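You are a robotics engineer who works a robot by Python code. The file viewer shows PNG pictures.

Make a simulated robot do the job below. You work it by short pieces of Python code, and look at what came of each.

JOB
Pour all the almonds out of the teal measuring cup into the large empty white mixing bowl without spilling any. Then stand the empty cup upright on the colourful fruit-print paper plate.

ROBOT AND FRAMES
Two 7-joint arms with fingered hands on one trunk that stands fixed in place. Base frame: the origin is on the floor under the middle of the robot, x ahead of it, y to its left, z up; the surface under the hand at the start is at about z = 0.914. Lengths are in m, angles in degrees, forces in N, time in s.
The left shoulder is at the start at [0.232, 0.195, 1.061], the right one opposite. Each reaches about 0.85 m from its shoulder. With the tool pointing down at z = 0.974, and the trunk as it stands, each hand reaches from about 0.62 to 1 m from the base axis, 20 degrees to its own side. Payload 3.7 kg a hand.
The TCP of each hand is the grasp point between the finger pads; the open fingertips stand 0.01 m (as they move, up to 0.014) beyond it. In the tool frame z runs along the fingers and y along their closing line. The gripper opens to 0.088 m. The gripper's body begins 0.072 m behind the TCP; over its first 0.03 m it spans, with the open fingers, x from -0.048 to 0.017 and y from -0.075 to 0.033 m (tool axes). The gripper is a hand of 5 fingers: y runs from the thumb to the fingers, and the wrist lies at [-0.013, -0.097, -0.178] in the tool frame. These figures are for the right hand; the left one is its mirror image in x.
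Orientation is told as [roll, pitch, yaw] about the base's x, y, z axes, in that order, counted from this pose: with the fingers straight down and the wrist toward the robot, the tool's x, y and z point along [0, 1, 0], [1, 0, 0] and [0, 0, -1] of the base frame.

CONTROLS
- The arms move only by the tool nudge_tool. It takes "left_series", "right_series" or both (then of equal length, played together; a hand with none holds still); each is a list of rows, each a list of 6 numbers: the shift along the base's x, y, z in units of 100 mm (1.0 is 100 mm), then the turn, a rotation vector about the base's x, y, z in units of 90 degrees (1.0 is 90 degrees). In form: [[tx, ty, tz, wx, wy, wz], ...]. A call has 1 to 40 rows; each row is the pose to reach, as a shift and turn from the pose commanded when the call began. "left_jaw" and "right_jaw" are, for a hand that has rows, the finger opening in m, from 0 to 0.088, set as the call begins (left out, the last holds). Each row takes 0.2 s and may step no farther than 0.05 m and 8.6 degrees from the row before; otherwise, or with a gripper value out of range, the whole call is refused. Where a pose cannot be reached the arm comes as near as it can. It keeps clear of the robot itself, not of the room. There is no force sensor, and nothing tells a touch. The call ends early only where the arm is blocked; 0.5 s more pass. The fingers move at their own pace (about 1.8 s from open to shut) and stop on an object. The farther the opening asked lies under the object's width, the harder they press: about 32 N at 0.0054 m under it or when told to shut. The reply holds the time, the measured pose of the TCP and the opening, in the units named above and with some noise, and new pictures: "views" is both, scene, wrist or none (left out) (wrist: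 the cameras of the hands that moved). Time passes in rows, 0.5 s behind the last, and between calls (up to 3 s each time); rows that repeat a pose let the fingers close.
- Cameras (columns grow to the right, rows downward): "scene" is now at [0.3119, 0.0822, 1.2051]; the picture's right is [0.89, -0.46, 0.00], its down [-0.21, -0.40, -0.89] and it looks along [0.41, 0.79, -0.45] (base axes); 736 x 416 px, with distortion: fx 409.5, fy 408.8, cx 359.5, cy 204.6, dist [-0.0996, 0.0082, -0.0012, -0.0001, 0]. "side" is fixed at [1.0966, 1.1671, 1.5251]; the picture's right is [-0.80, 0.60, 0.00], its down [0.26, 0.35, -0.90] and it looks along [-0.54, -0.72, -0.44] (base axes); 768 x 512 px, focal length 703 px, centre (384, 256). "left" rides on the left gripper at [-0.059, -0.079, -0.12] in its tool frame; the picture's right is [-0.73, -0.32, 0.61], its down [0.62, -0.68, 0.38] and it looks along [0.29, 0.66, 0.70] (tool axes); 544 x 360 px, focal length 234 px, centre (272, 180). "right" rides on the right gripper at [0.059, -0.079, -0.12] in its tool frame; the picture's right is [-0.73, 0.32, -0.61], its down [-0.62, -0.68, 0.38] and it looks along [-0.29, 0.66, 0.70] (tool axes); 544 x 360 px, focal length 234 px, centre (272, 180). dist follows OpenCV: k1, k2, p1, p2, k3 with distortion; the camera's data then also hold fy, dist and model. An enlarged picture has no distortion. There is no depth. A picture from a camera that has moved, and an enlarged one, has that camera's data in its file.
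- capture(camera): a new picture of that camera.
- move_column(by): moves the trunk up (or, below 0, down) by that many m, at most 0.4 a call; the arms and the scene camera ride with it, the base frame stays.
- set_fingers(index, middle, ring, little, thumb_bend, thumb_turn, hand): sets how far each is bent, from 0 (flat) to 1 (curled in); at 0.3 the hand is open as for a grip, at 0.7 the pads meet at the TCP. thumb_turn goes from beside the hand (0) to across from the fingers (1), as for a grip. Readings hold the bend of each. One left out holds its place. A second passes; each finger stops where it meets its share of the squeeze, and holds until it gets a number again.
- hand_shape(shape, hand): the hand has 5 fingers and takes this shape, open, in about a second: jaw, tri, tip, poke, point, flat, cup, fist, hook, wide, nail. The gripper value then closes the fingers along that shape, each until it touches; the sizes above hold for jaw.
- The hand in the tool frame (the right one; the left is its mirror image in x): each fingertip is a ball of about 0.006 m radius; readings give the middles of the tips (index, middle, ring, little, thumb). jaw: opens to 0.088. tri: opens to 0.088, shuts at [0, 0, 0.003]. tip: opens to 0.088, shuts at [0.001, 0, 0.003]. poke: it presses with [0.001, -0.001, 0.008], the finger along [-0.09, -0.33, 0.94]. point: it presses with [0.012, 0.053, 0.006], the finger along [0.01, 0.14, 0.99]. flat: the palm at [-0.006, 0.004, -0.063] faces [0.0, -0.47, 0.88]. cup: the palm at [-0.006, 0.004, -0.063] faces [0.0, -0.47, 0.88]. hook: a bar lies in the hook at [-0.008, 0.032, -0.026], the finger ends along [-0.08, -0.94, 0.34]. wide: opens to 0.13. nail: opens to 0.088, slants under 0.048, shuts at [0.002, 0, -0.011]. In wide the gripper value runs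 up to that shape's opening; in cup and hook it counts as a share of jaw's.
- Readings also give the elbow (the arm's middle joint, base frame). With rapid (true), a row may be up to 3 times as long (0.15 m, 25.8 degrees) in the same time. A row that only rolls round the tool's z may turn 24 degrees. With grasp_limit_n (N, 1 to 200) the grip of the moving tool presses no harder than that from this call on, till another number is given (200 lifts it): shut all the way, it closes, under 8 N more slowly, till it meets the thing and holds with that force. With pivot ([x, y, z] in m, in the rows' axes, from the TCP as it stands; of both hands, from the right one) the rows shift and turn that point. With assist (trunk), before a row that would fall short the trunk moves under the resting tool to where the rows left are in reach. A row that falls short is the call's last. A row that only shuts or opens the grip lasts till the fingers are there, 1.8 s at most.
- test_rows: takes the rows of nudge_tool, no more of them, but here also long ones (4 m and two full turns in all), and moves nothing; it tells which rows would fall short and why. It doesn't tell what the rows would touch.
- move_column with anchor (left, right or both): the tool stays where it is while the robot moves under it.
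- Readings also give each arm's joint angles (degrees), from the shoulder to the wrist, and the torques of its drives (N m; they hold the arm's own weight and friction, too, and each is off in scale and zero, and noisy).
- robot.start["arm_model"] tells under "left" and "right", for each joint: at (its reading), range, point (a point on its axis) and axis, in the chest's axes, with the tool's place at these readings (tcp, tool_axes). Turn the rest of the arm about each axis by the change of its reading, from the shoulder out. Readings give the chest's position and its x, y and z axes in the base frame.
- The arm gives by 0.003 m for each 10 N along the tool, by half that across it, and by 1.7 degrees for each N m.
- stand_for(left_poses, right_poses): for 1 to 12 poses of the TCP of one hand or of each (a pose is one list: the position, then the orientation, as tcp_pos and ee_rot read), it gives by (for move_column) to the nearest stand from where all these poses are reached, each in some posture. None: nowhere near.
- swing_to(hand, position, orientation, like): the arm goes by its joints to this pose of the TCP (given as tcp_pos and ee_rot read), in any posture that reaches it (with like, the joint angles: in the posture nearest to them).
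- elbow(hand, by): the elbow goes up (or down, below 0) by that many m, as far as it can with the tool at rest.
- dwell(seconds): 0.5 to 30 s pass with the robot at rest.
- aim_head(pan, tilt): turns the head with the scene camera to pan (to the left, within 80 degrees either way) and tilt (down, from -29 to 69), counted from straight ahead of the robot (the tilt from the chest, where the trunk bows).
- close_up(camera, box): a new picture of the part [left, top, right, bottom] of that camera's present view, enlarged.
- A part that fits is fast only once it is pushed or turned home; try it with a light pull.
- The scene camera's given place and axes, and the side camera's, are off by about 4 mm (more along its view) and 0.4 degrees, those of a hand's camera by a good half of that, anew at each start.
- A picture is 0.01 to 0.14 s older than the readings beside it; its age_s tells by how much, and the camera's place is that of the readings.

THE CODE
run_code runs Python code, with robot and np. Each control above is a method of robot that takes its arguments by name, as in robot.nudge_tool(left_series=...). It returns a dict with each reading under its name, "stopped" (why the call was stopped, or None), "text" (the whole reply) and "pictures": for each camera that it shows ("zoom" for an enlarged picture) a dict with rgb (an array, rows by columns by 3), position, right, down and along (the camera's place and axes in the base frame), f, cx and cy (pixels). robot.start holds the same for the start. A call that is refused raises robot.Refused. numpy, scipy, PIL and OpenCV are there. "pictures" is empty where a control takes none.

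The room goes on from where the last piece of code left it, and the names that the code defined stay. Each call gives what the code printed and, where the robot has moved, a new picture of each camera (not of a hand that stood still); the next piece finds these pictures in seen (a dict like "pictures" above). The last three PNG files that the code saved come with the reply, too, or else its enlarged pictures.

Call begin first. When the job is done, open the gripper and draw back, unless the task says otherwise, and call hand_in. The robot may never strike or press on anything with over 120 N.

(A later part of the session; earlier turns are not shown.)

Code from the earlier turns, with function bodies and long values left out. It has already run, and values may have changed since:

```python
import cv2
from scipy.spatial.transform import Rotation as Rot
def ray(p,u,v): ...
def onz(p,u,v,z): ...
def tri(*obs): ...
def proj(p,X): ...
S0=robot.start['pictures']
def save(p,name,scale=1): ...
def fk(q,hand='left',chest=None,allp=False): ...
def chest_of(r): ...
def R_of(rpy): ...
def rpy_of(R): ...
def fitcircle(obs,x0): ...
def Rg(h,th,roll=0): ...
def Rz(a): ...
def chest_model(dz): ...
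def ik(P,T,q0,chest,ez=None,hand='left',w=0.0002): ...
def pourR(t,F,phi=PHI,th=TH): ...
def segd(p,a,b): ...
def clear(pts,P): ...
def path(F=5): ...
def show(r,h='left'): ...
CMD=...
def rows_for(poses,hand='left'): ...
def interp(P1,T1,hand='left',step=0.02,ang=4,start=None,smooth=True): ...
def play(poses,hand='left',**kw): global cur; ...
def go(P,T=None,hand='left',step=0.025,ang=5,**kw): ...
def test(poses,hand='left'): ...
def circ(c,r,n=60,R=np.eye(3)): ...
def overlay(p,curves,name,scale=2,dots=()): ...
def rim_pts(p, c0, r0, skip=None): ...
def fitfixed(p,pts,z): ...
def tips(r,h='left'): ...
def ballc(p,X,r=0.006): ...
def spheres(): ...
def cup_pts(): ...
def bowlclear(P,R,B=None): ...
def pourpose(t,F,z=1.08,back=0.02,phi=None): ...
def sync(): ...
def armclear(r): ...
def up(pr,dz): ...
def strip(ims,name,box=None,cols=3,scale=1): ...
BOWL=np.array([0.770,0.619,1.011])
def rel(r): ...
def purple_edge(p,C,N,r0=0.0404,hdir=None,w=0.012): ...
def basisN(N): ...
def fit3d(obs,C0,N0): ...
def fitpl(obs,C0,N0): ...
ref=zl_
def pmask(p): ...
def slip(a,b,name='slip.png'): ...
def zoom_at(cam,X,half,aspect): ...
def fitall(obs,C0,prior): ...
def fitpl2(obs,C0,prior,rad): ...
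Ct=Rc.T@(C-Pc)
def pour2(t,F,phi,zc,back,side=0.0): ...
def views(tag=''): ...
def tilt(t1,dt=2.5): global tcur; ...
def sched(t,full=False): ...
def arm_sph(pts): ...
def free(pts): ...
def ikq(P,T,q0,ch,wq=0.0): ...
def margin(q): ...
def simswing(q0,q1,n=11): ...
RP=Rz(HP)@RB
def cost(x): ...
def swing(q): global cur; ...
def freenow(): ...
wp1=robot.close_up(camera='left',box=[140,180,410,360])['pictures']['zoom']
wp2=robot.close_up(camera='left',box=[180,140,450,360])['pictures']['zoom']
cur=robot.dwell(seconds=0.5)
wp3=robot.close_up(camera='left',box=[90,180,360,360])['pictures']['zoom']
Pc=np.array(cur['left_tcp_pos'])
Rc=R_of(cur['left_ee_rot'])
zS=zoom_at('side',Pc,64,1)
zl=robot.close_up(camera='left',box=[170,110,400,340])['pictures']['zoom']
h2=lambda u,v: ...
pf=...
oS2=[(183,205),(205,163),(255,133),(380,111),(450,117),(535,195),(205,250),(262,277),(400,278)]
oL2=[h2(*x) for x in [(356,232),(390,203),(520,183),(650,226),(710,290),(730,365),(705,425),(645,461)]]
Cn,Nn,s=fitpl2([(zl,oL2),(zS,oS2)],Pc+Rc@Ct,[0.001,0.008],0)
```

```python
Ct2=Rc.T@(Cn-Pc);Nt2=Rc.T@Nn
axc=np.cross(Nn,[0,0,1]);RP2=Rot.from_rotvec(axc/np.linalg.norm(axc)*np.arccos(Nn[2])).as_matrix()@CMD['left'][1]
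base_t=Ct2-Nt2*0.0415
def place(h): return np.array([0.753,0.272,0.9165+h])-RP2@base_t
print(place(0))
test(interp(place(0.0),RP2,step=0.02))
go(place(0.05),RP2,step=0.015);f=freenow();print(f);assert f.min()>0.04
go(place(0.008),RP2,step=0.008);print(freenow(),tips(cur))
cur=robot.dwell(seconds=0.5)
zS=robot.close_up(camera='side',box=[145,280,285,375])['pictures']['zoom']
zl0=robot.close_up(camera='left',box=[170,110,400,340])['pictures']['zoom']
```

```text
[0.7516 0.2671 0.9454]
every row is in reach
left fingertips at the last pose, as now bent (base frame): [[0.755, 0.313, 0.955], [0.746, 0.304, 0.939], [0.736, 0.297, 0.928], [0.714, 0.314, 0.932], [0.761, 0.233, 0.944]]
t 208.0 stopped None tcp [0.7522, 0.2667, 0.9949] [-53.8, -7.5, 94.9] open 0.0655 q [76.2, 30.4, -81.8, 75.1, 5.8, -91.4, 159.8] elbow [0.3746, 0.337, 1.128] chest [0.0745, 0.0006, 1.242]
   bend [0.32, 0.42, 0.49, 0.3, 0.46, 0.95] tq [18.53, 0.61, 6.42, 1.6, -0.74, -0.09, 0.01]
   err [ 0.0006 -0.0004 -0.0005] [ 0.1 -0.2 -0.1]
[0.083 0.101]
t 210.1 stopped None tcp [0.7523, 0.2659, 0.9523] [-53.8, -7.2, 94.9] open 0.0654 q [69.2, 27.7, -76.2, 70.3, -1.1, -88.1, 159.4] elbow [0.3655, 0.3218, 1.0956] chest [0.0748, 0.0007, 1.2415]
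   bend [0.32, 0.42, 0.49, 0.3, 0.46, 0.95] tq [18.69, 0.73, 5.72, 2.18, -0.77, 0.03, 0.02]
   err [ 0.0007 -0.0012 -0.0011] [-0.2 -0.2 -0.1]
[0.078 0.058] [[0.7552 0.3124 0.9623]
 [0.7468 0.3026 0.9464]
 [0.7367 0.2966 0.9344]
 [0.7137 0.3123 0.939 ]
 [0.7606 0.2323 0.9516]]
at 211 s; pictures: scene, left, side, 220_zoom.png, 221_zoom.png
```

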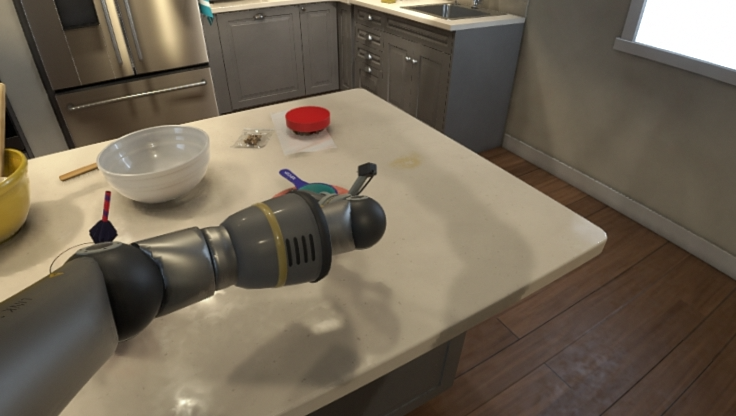

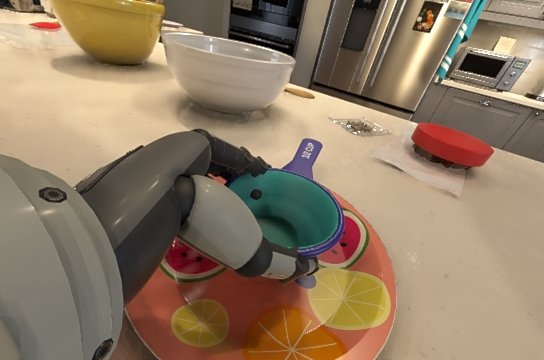

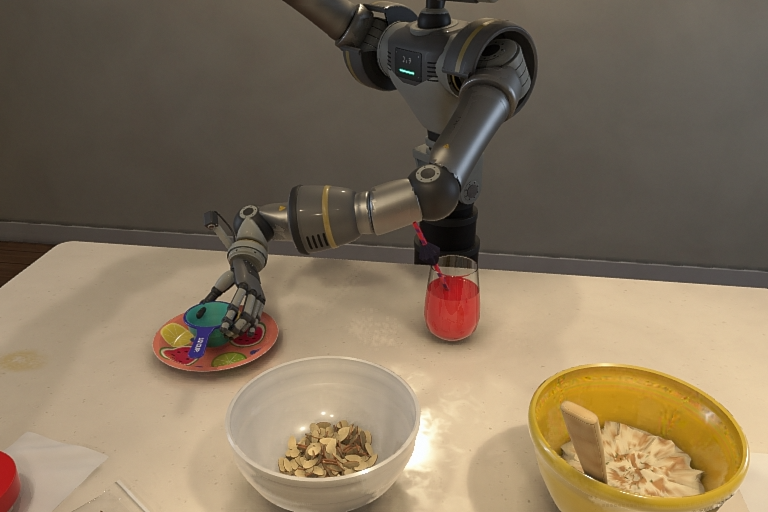

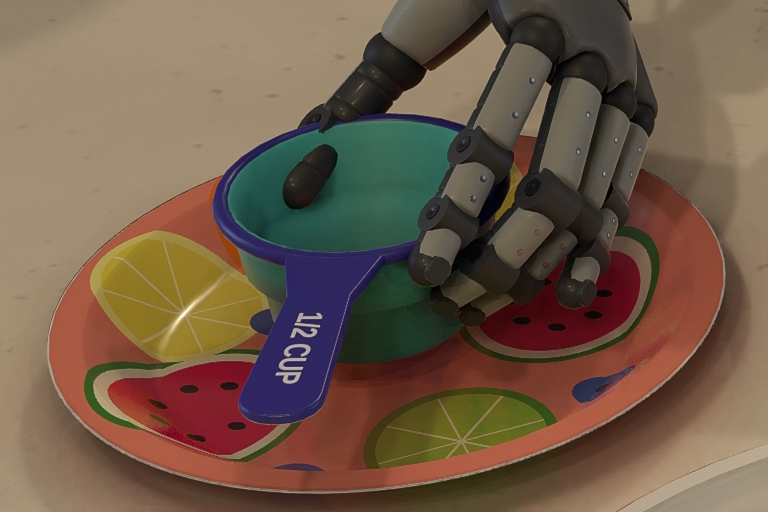

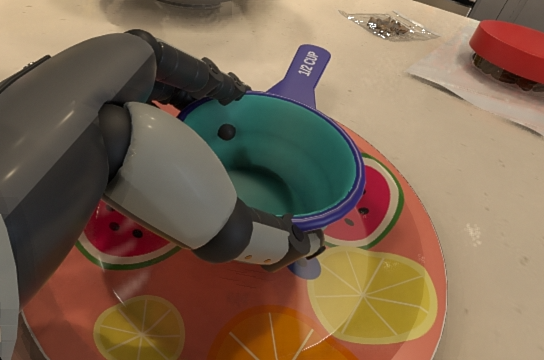

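```python
def tq(n=3):
    return np.mean([robot.dwell(seconds=0.5)['left_joint torques'] for _ in range(n)],0)
def hshift(a,b):
    g=lambda p:np.float32(cv2.cvtColor(p['rgb'],cv2.COLOR_RGB2GRAY))
    A,B=g(a),g(b);T=A[50:85,298:324]
    m=cv2.matchTemplate(B[30:105,278:344],T,cv2.TM_CCOEFF_NORMED);j,i=np.unravel_index(m.argmax(),m.shape);return i-20,j-20,round(float(m.max()),2)
t0=tq();print(t0);ims=[]
for h in (0.005,0.003,0.001,-0.001,-0.003):
    play([(place(h),RP2)]*2);t=tq(2)
    z=robot.close_up(camera='left',box=[170,110,400,340])['pictures']['zoom'];sh=hshift(zl0,z)
    ims.append(robot.close_up(camera='side',box=[160,290,280,370])['pictures']['zoom']['rgb'])
    print('h',h,'dtq',(t-t0).round(2),'shift',sh)
    if abs(t[4]-t0[4])>0.3 or abs(sh[0])+abs(sh[1])>=2: break
strip(ims,'s.png',box=[130,200,630,450],cols=2)
```

```text
[18.4933  1.3033  5.9867  2.4933 -0.75   -0.0667 -0.02  ]
t 212.6 stopped None tcp [0.751, 0.2658, 0.9485] [-53.8, -7.3, 94.8] open 0.0654 q [69.0, 27.7, -76.2, 69.9, -1.3, -87.7, 159.7] elbow [0.3651, 0.3274, 1.091] chest [0.0749, 0.0008, 1.2415]
   bend [0.32, 0.42, 0.49, 0.3, 0.46, 0.95] tq [18.48, 0.91, 5.9, 2.49, -0.83, -0.1, 0.01]
   err [-0.0006 -0.0013 -0.0019] [-0.1 -0.2 -0.2]
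h 0.005 dtq [ 0.01 -0.24 -0.01 -0.01  0.01 -0.02  0.  ] shift (np.int64(0), np.int64(0), 1.0)
t 214.2 stopped None tcp [0.7523, 0.2675, 0.9468] [-53.8, -7.3, 94.8] open 0.0654 q [68.9, 27.6, -76.2, 69.7, -1.4, -87.5, 159.8] elbow [0.3674, 0.3235, 1.0939] chest [0.0748, 0.0007, 1.2415]
   bend [0.32, 0.42, 0.49, 0.3, 0.46, 0.95] tq [18.13, 0.75, 5.96, 2.32, -0.77, -0.04, 0.0]
   err [ 0.0007  0.0004 -0.0016] [-0.1 -0.2 -0.2]
h 0.003 dtq [ 0.04 -0.16 -0.03  0.05  0.01 -0.01  0.  ] shift (np.int64(0), np.int64(0), 1.0)
t 215.8 stopped None tcp [0.7523, 0.2686, 0.9471] [-53.8, -7.3, 94.8] open 0.0654 q [68.8, 27.5, -76.2, 69.4, -1.5, -87.3, 159.9] elbow [0.3675, 0.3241, 1.0916] chest [0.0748, 0.0007, 1.2415]
   bend [0.32, 0.42, 0.49, 0.3, 0.46, 0.95] tq [17.86, 0.74, 5.88, 2.25, -0.76, -0.02, 0.0]
   err [0.0007 0.0015 0.0007] [-0.1 -0.2 -0.2]
h 0.001 dtq [-0.3  -0.15 -0.2   0.07  0.08 -0.01 -0.02] shift (np.int64(0), np.int64(1), 0.92)
t 217.2 stopped None tcp [0.7521, 0.2685, 0.9466] [-53.9, -7.4, 94.9] open 0.0654 q [68.7, 27.4, -76.2, 69.2, -1.6, -87.2, 160.0] elbow [0.3664, 0.322, 1.095] chest [0.0743, 0.0006, 1.2417]
   bend [0.32, 0.42, 0.49, 0.3, 0.46, 0.95] tq [15.92, 0.55, 5.09, 1.96, -0.22, 0.06, -0.08]
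   err [0.0005 0.0014 0.0022] [ 0.  -0.3 -0.1]
h -0.001 dtq [-2.36 -0.17 -0.96 -0.15  0.69  0.08 -0.08] shift (np.int64(0), np.int64(0), 0.93)
at 218 s; pictures: scene, left, side, s.png
```

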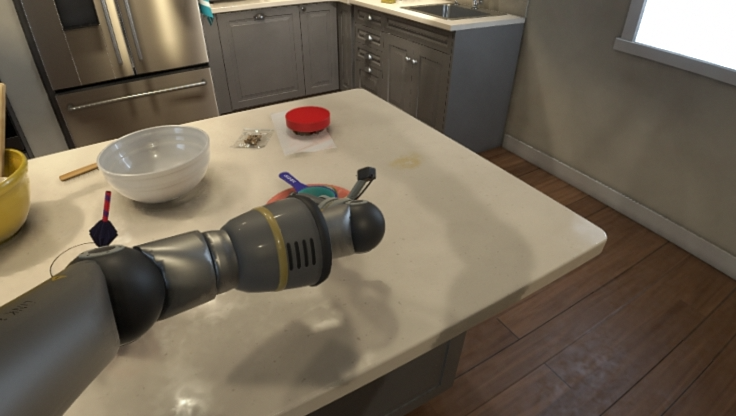

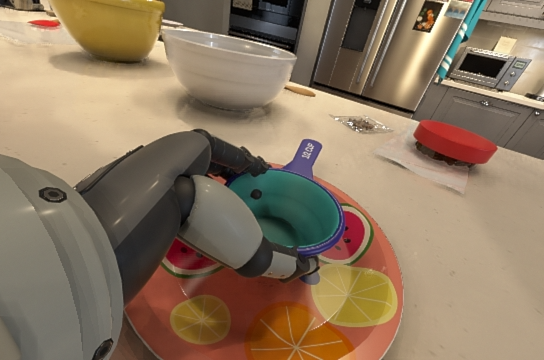

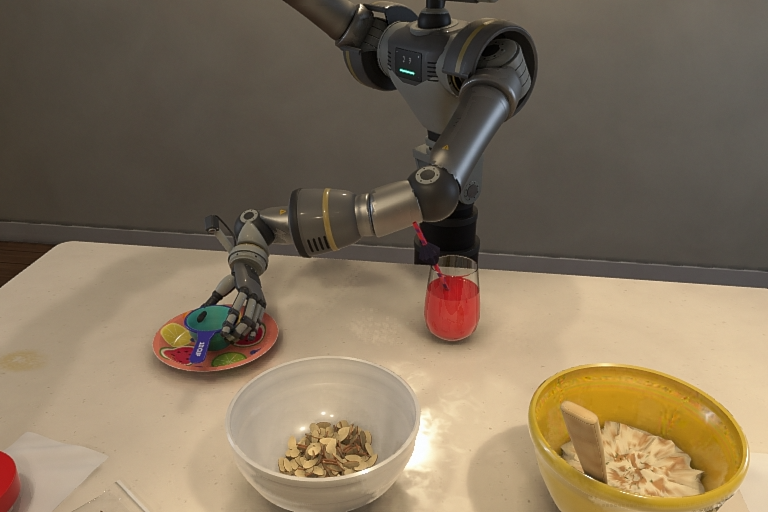

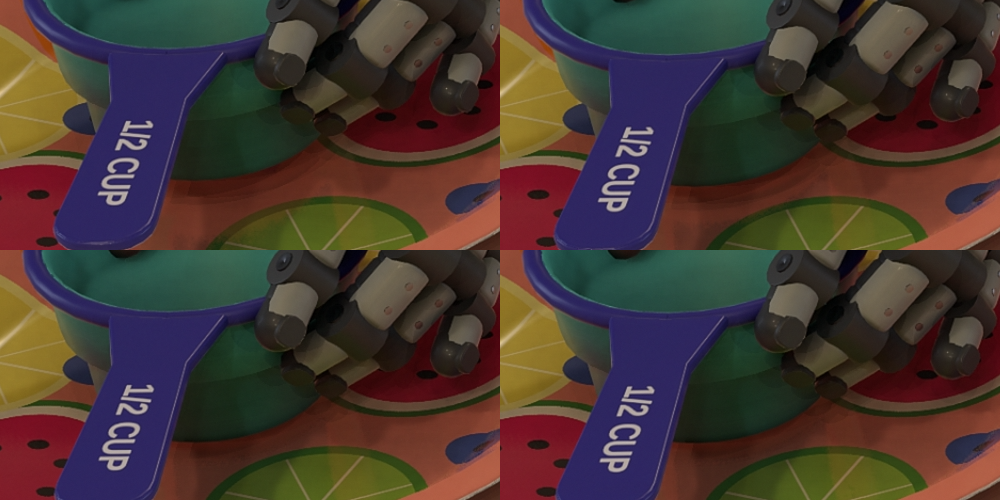

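```python
play([(place(0.0),RP2)]*2);ims=[]
for kw in (dict(index=0.29,middle=0.37,ring=0.43,thumb_bend=0.40),dict(index=0.22,middle=0.25,ring=0.28,thumb_bend=0.26)):
    cur=robot.set_fingers(hand='left',**kw);cur=robot.dwell(seconds=0.8);show(cur);print(cur['left_fingertips'])
    ims.append(robot.close_up(camera='side',box=[145,280,285,375])['pictures']['zoom']['rgb'])
zl=robot.close_up(camera='left',box=[170,110,400,340])['pictures']['zoom']
strip(ims,'s.png',cols=2);save(zl,'c.png',2)
```

```text
t 218.7 stopped None tcp [0.7521, 0.2672, 0.9451] [-53.9, -7.4, 94.9] open 0.0653 q [68.7, 27.3, -76.2, 69.2, -1.7, -87.3, 159.9] elbow [0.3664, 0.322, 1.095] chest [0.0745, 0.0007, 1.2415]
   bend [0.32, 0.42, 0.49, 0.3, 0.46, 0.95] tq [16.76, 0.08, 5.22, 2.29, -0.15, 0.08, -0.09]
   err [ 0.0005  0.0001 -0.0003] [ 0.  -0.3 -0.1]
t 220.6 stopped None tcp [0.7527, 0.2664, 0.9445] [-53.8, -7.4, 94.8] open 0.077 q [68.6, 27.4, -76.2, 69.2, -1.6, -87.2, 160.0] elbow [0.366, 0.3201, 1.092] chest [0.0748, 0.0007, 1.2415]
   bend [0.28, 0.37, 0.43, 0.3, 0.4, 0.98] tq [18.08, 1.16, 5.78, 2.48, -0.68, -0.08, -0.04]
[[-0.0046, 0.0517, 0.001], [0.0097, 0.0419, 0.0043], [0.0229, 0.0366, 0.0005], [0.036, 0.0475, -0.0164], [-0.0011, -0.0396, 0.0033]]
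t 222.7 stopped None tcp [0.7526, 0.2664, 0.9444] [-53.8, -7.4, 94.8] open 0.0938 q [68.6, 27.4, -76.2, 69.2, -1.6, -87.2, 160.0] elbow [0.366, 0.3201, 1.092] chest [0.0748, 0.0007, 1.2415]
   bend [0.24, 0.25, 0.28, 0.3, 0.23, 0.98] tq [18.24, 1.17, 5.8, 2.46, -0.67, -0.08, -0.04]
[[-0.0064, 0.0561, -0.0003], [0.0091, 0.0583, 0.0018], [0.0235, 0.053, -0.0001], [0.036, 0.0475, -0.0164], [0.0008, -0.0529, -0.0005]]
at 223 s; pictures: scene, left, side, s.png, c.png
```

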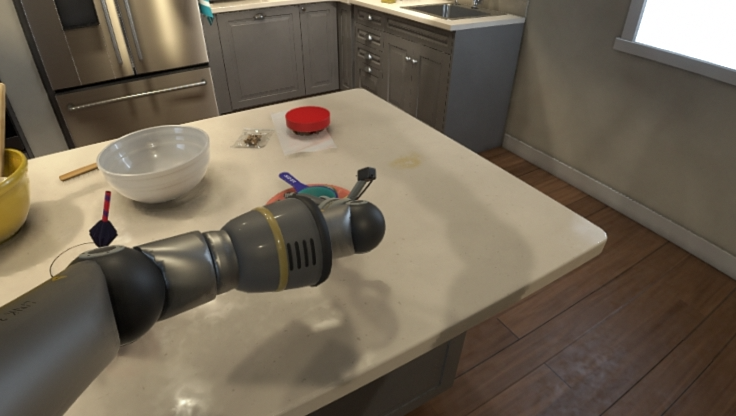

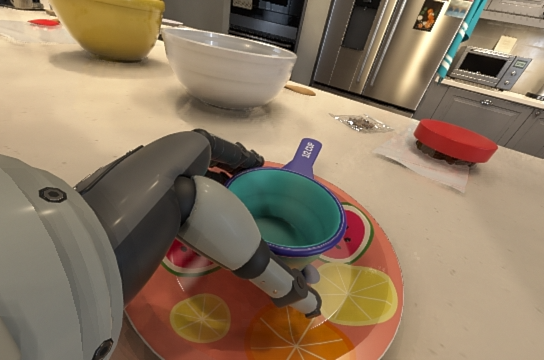

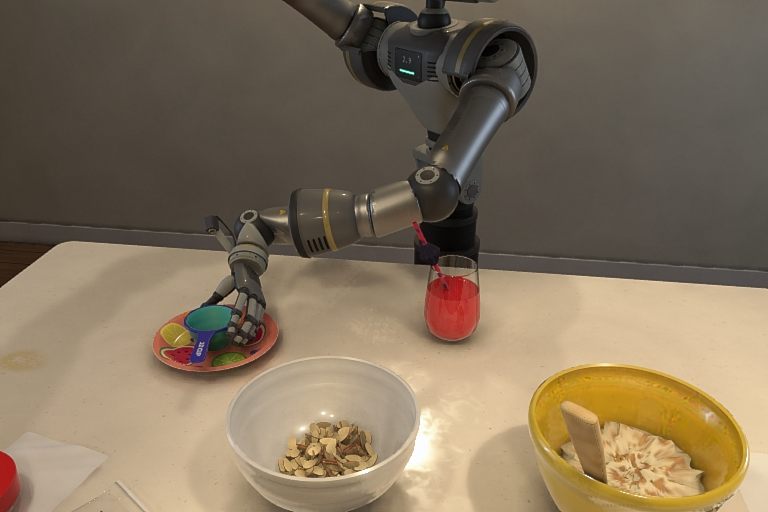

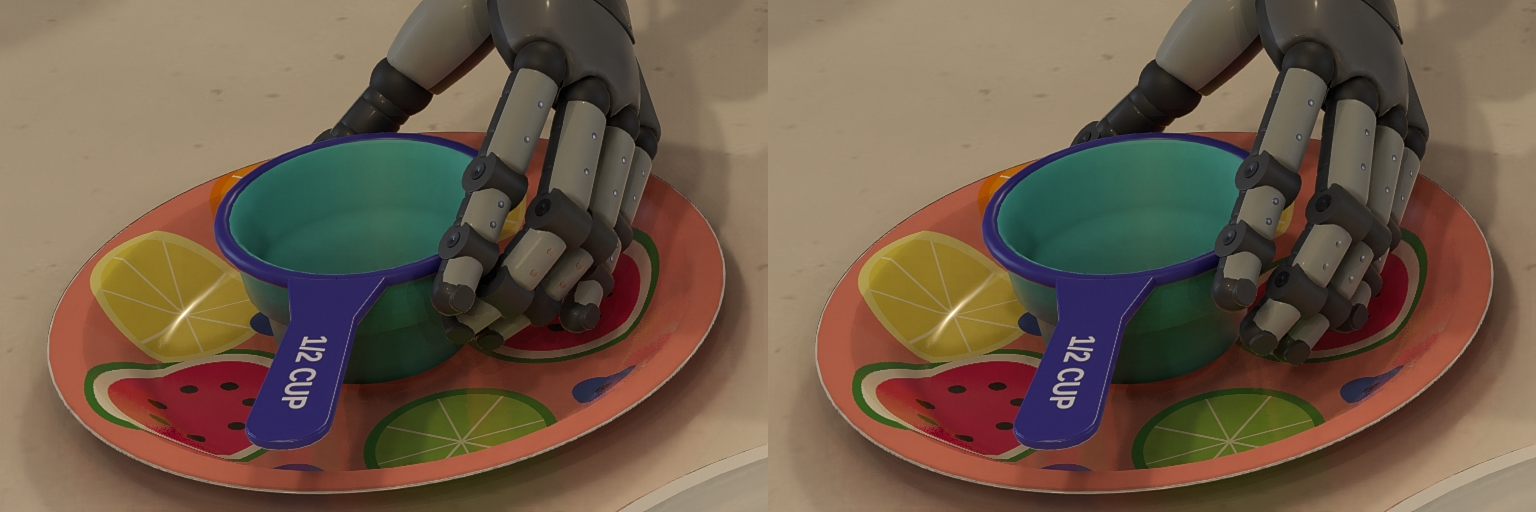

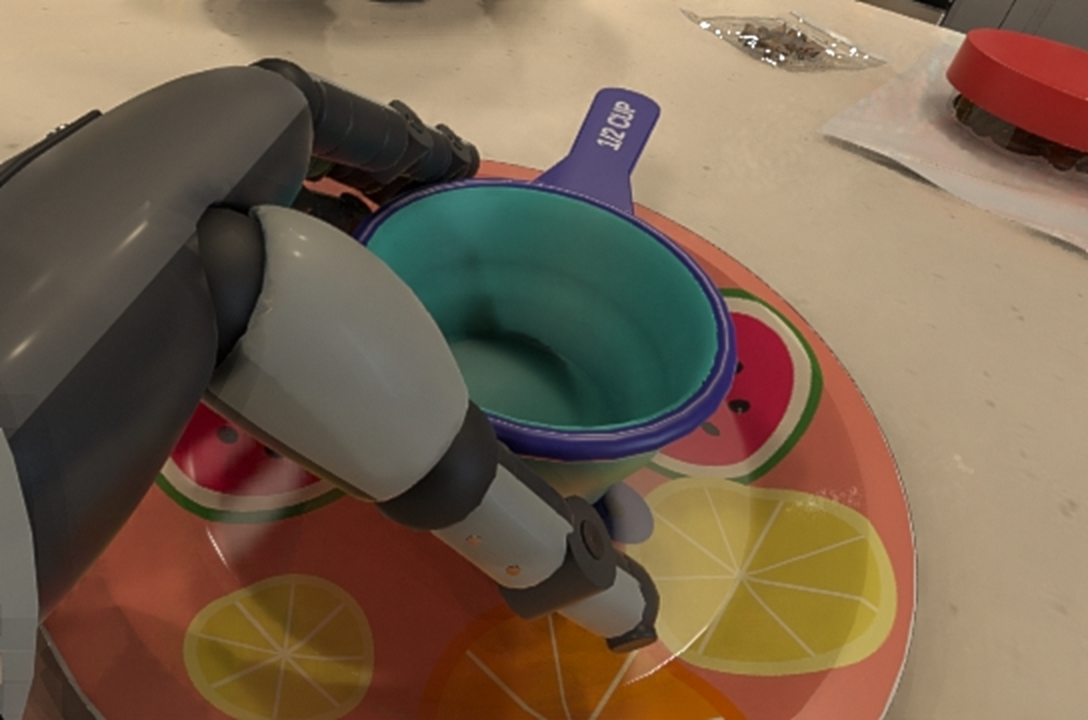

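```python
R=CMD['left'][1]
go(CMD['left'][0]+R[:,1]*0.006+[0,0,0.004],step=0.004)
go(CMD['left'][0]-R[:,2]*0.04+[0,0,0.01],step=0.008);print(freenow())
go(CMD['left'][0]-R[:,2]*0.01+[0,0,0.07],step=0.015);f=freenow();print(f);assert f[0]>0.05
go([0.72,0.25,1.20],step=0.025,left_jaw=0.088);print(freenow())
zS=robot.close_up(camera='side',box=[145,280,285,375])['pictures']['zoom']
```

```text
t 223.8 stopped None tcp [0.7533, 0.2722, 0.95] [-53.8, -7.4, 94.8] open 0.0954 q [68.8, 28.4, -75.8, 70.3, -1.4, -87.3, 159.4] elbow [0.3645, 0.3281, 1.0921] chest [0.0748, 0.0007, 1.2415]
   bend [0.23, 0.25, 0.28, 0.3, 0.23, 0.98] tq [18.57, 0.97, 6.02, 2.38, -0.67, -0.16, -0.08]
   err [ 0.0022 -0.0008 -0.0002] [ 0.  -0.2 -0.2]
t 225.8 stopped None tcp [0.7176, 0.2661, 0.9828] [-53.8, -7.3, 94.8] open 0.0954 q [68.3, 33.5, -73.9, 83.9, -0.8, -95.9, 157.4] elbow [0.3514, 0.3513, 1.1002] chest [0.0748, 0.0007, 1.2415]
   bend [0.23, 0.25, 0.28, 0.3, 0.23, 0.98] tq [17.44, 1.97, 6.48, 2.6, -0.67, -0.07, -0.05]
   err [-0.0016 -0.0011 -0.0009] [-0.1 -0.2 -0.2]
[0.063 0.088]
t 227.7 stopped None tcp [0.7112, 0.2663, 1.0589] [-53.8, -7.2, 94.9] open 0.0953 q [73.6, 36.1, -70.6, 91.8, 2.8, -102.7, 150.9] elbow [0.3579, 0.3677, 1.1248] chest [0.0736, 0.0002, 1.2419]
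   bend [0.23, 0.25, 0.28, 0.3, 0.23, 0.98] tq [17.18, 1.75, 6.77, 2.34, -0.64, 0.03, -0.05]
   err [-0.0001  0.0005 -0.0007] [-0.2 -0.2 -0.1]
[0.071 0.152]
t 229.9 stopped None tcp [0.7203, 0.2491, 1.2004] [-53.8, -7.2, 94.9] open 0.087 q [86.7, 32.7, -65.5, 91.2, 8.5, -110.5, 138.9] elbow [0.3863, 0.3502, 1.1897] chest [0.0733, 0.0009, 1.2425]
   bend [0.31, 0.3, 0.29, 0.3, 0.28, 0.97] tq [18.22, -0.08, 6.79, 1.64, -0.65, 0.18, -0.04]
   err [ 0.0003 -0.0009  0.0004] [-0.2 -0.2 -0.1]
[0.104 0.228]
at 230 s; pictures: scene, left, side, 260_zoom.png
```

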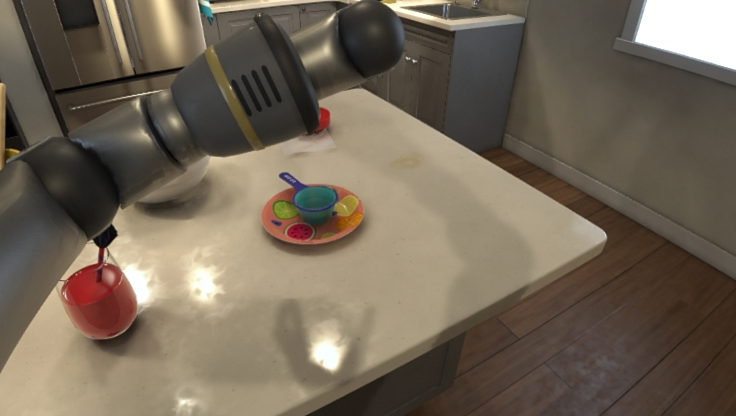

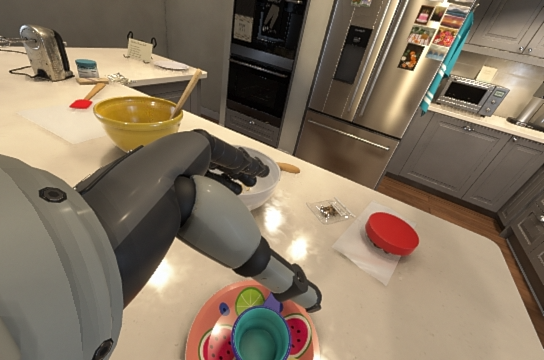

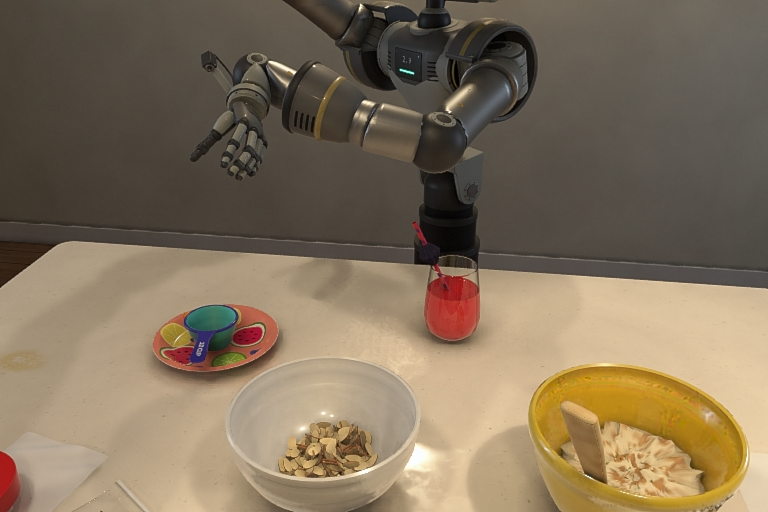

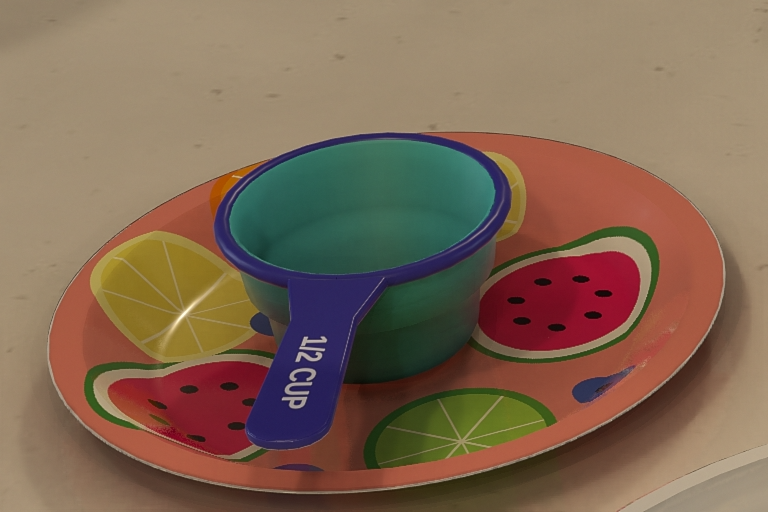

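```python
zc_=robot.close_up(camera='left',box=[190,265,335,360])['pictures']['zoom']
go([0.74,0.33,1.29]);f=freenow();print(f);assert f[0]>0.07
p=interp([0.72,0.56,1.28],Rg(-10,50));test(p);play(p);print(freenow())
zb=zoom_at('left',BOWL-[0,0,0.05],130,1)
cur=robot.aim_head(pan=42,tilt=38)
zsc=robot.close_up(camera='scene',box=[170,40,560,260])['pictures']['zoom']
save(zc_,'a.png',1.3);save(zb,'b.png',2);save(zsc,'c.png',1.6)
```

```text
t 231.9 stopped None tcp [0.7405, 0.3287, 1.2893] [-53.9, -7.3, 94.8] open 0.087 q [96.1, 37.3, -62.3, 81.9, 13.7, -102.4, 127.6] elbow [0.3737, 0.3768, 1.2412] chest [0.0734, 0.0009, 1.2422]
   bend [0.31, 0.3, 0.29, 0.3, 0.28, 0.97] tq [18.42, -0.75, 6.33, 1.56, -0.69, 0.25, 0.01]
   err [ 0.0005 -0.0013 -0.0007] [-0.1 -0.3 -0.2]
[0.131 0.276]
every row is in reach
left fingertips at the last pose, as now bent (base frame): [[0.734, 0.606, 1.281], [0.724, 0.61, 1.272], [0.713, 0.613, 1.264], [0.692, 0.614, 1.269], [0.712, 0.51, 1.279]]
t 235.8 stopped None tcp [0.7211, 0.5606, 1.2799] [-40.4, 0.0, 79.6] open 0.087 q [99.2, 53.3, -52.6, 57.0, 38.5, -76.5, 86.1] elbow [0.312, 0.4468, 1.2557] chest [0.0752, 0.0011, 1.2401]
   bend [0.31, 0.3, 0.29, 0.3, 0.28, 0.97] tq [15.5, -0.15, 5.01, 3.22, -0.26, 0.66, -0.02]
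   err [ 0.0011  0.0006 -0.0001] [-0.1 -0.4 -0.4]
[0.163 0.278]
at 237 s; pictures: scene, left, side, a.png, b.png, c.png
```

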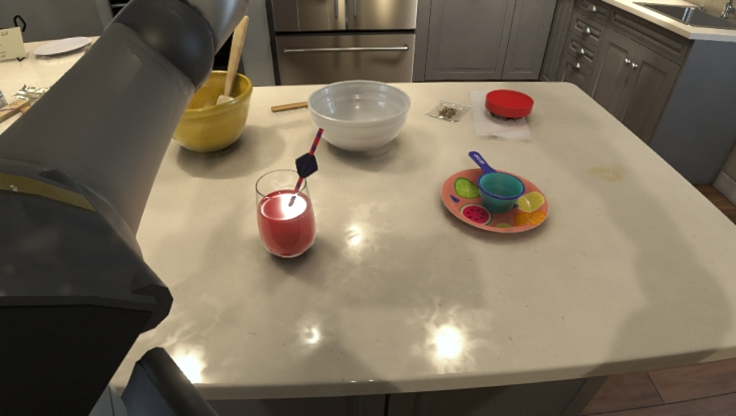

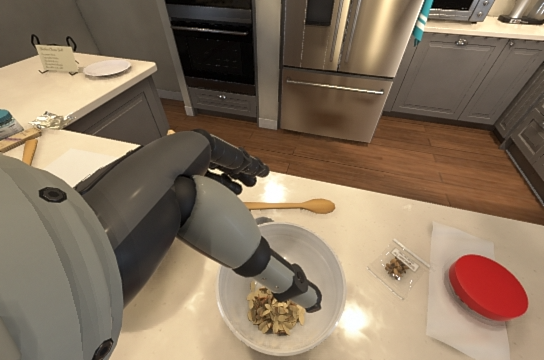

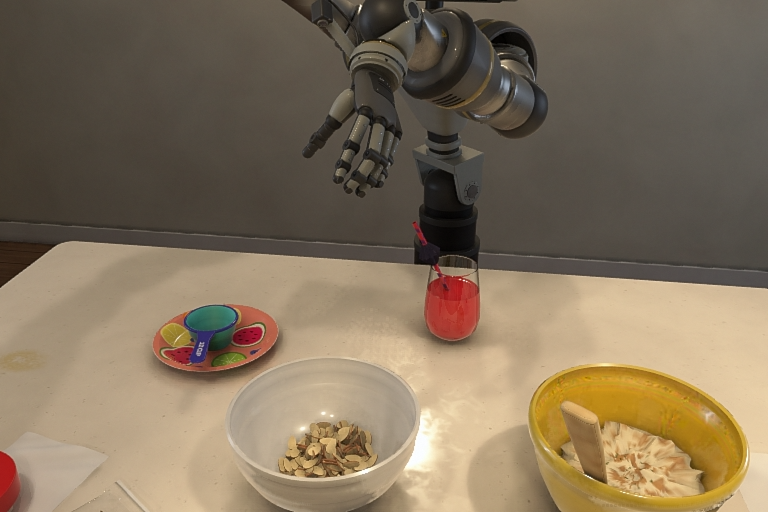

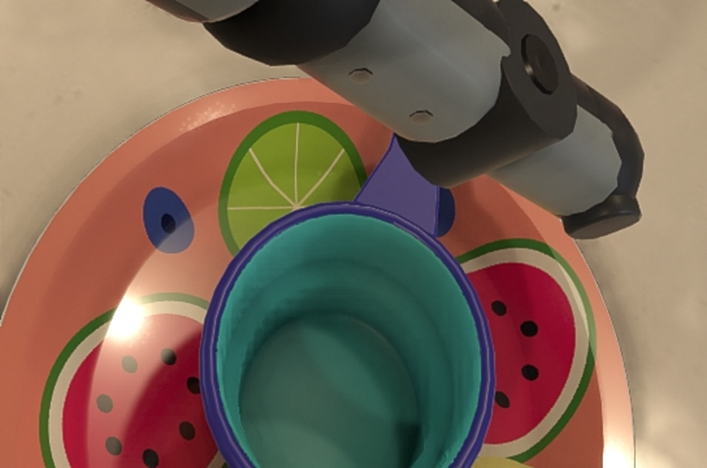

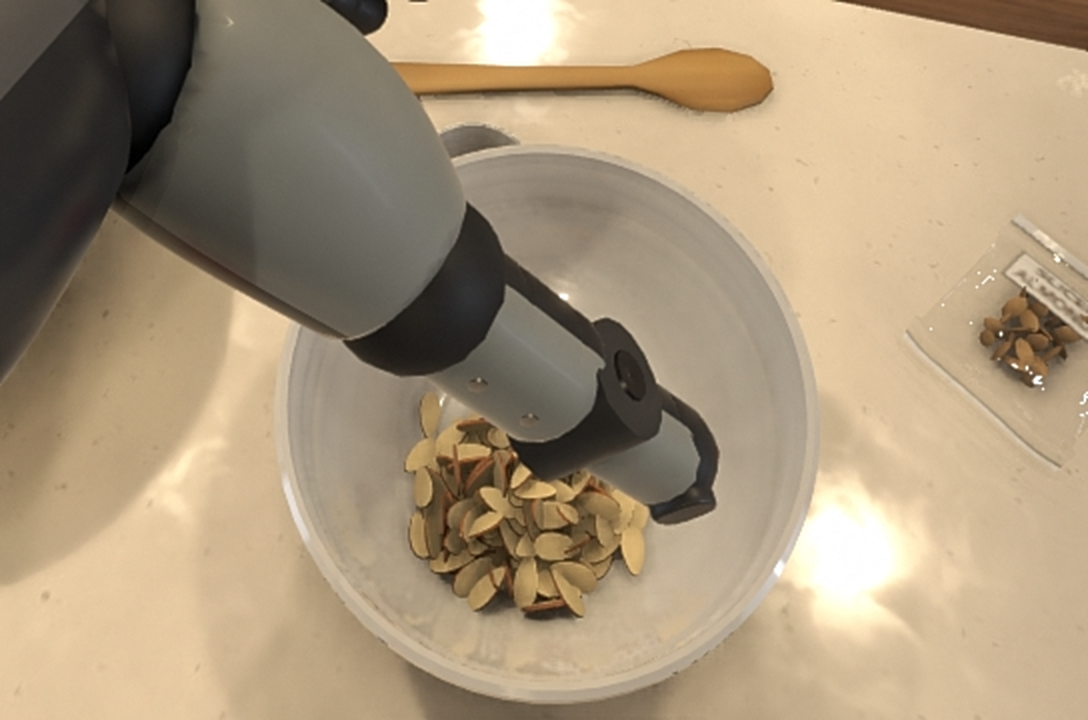

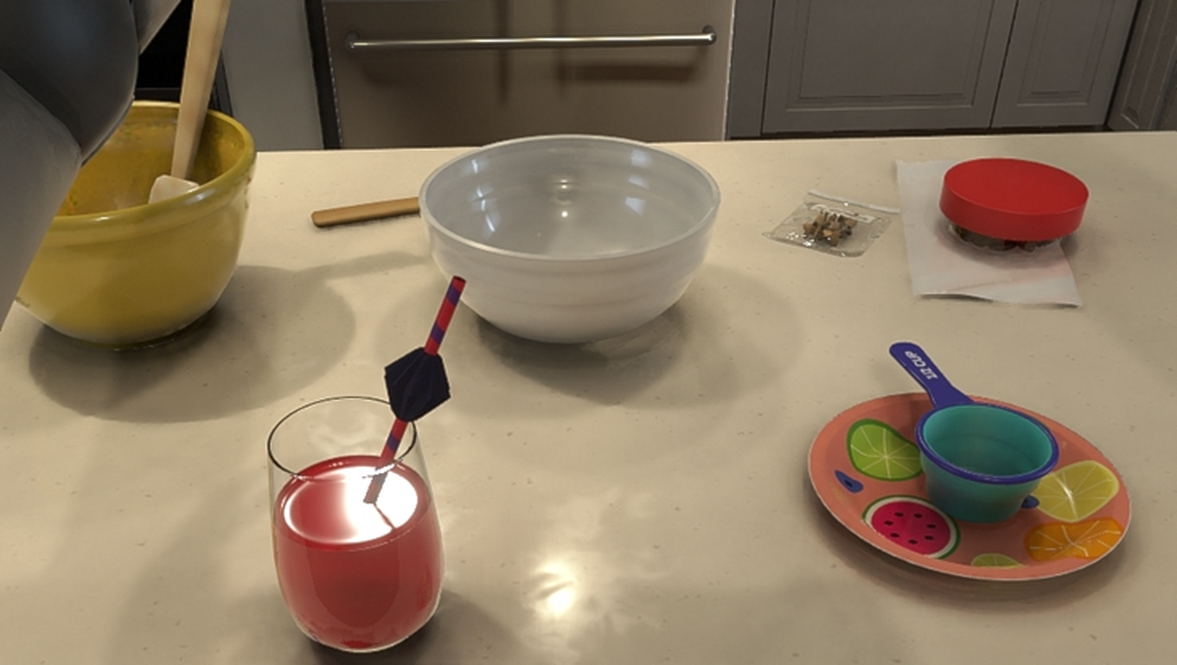

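```python
p=interp([0.60,0.56,1.33],CMD['left'][1]);test(p);play(p);print(freenow())
cur=robot.dwell(seconds=3)
fin=robot.capture(camera='side')['pictures']['side']
save(np.vstack([S0['side']['rgb'][200:],fin['rgb'][200:],np.clip(cv2.absdiff(S0['side']['rgb'],fin['rgb']).astype(int)*3,0,255).astype(np.uint8)[200:]]),'final.png',1.3)
```

```text
every row is in reach
left fingertips at the last pose, as now bent (base frame): [[0.614, 0.606, 1.331], [0.604, 0.61, 1.322], [0.593, 0.613, 1.314], [0.572, 0.614, 1.319], [0.592, 0.51, 1.329]]
t 239.6 stopped None tcp [0.6004, 0.5602, 1.3296] [-40.4, -0.1, 79.7] open 0.087 q [96.1, 70.4, -46.5, 83.8, 46.3, -90.7, 89.8] elbow [0.2237, 0.5012, 1.2564] chest [0.0728, 0.0005, 1.2447]
   bend [0.31, 0.3, 0.29, 0.3, 0.28, 0.97] tq [11.69, -0.21, 5.9, 1.32, -0.36, 0.5, -0.08]
   err [ 0.0004  0.0002 -0.0004] [ 0.  -0.4 -0.3]
[0.232 0.282]
at 243 s; pictures: scene, left, side, final.png
```

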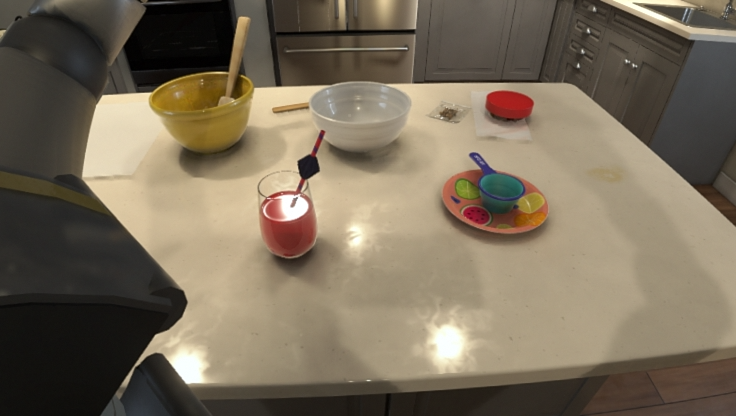

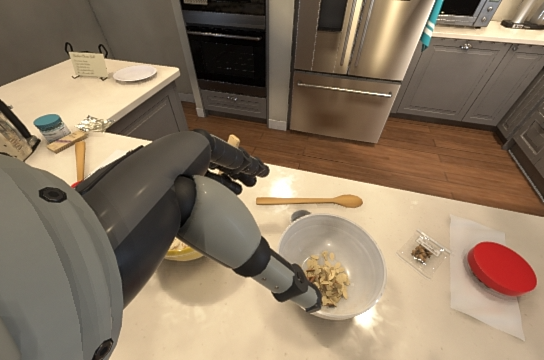

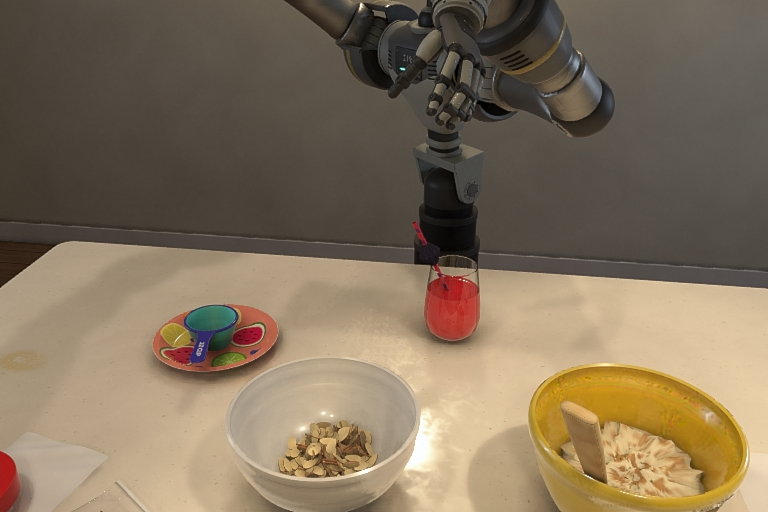

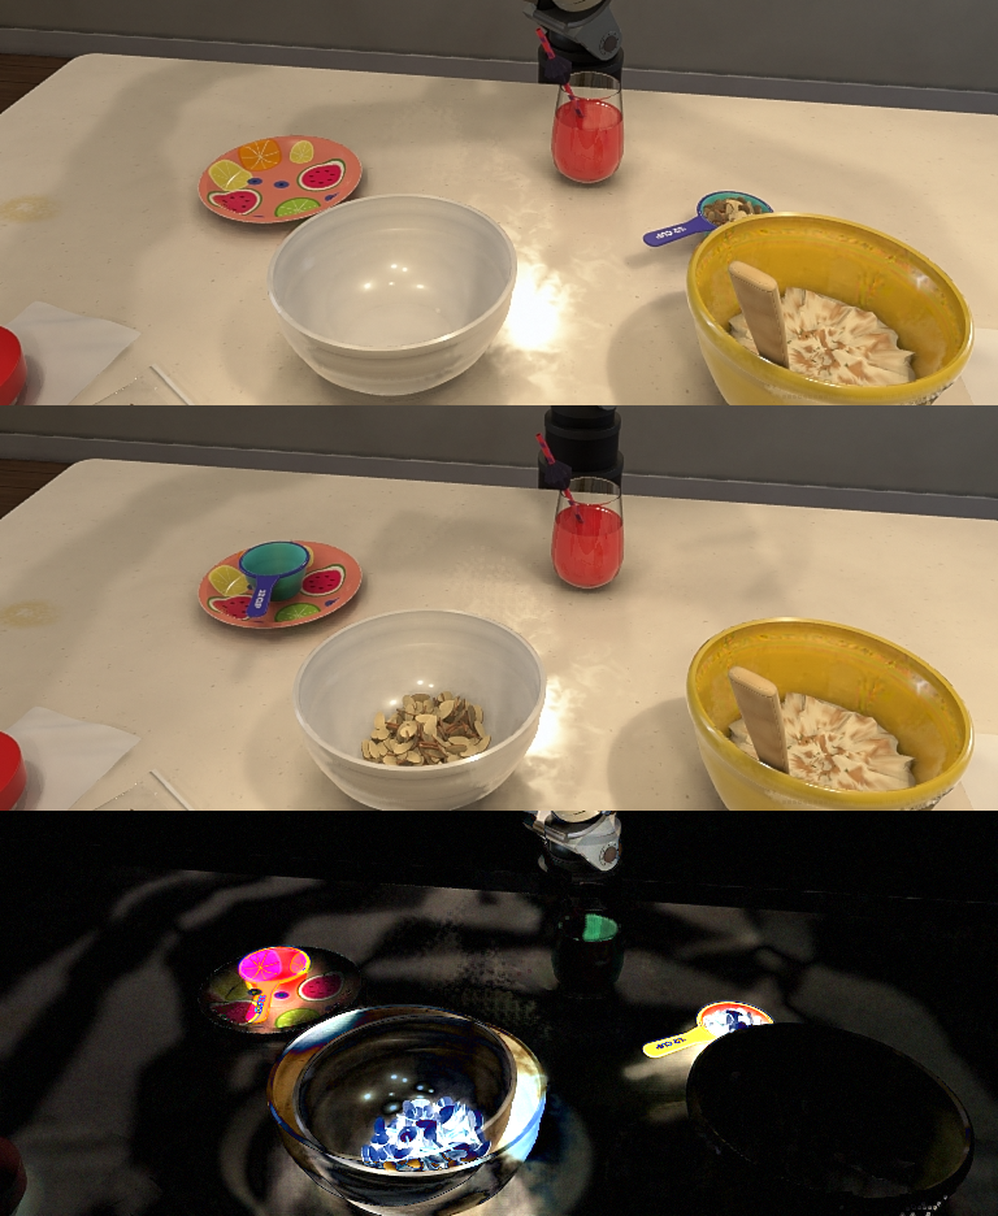

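Request:
hand_in()

```text
Handed in.
```

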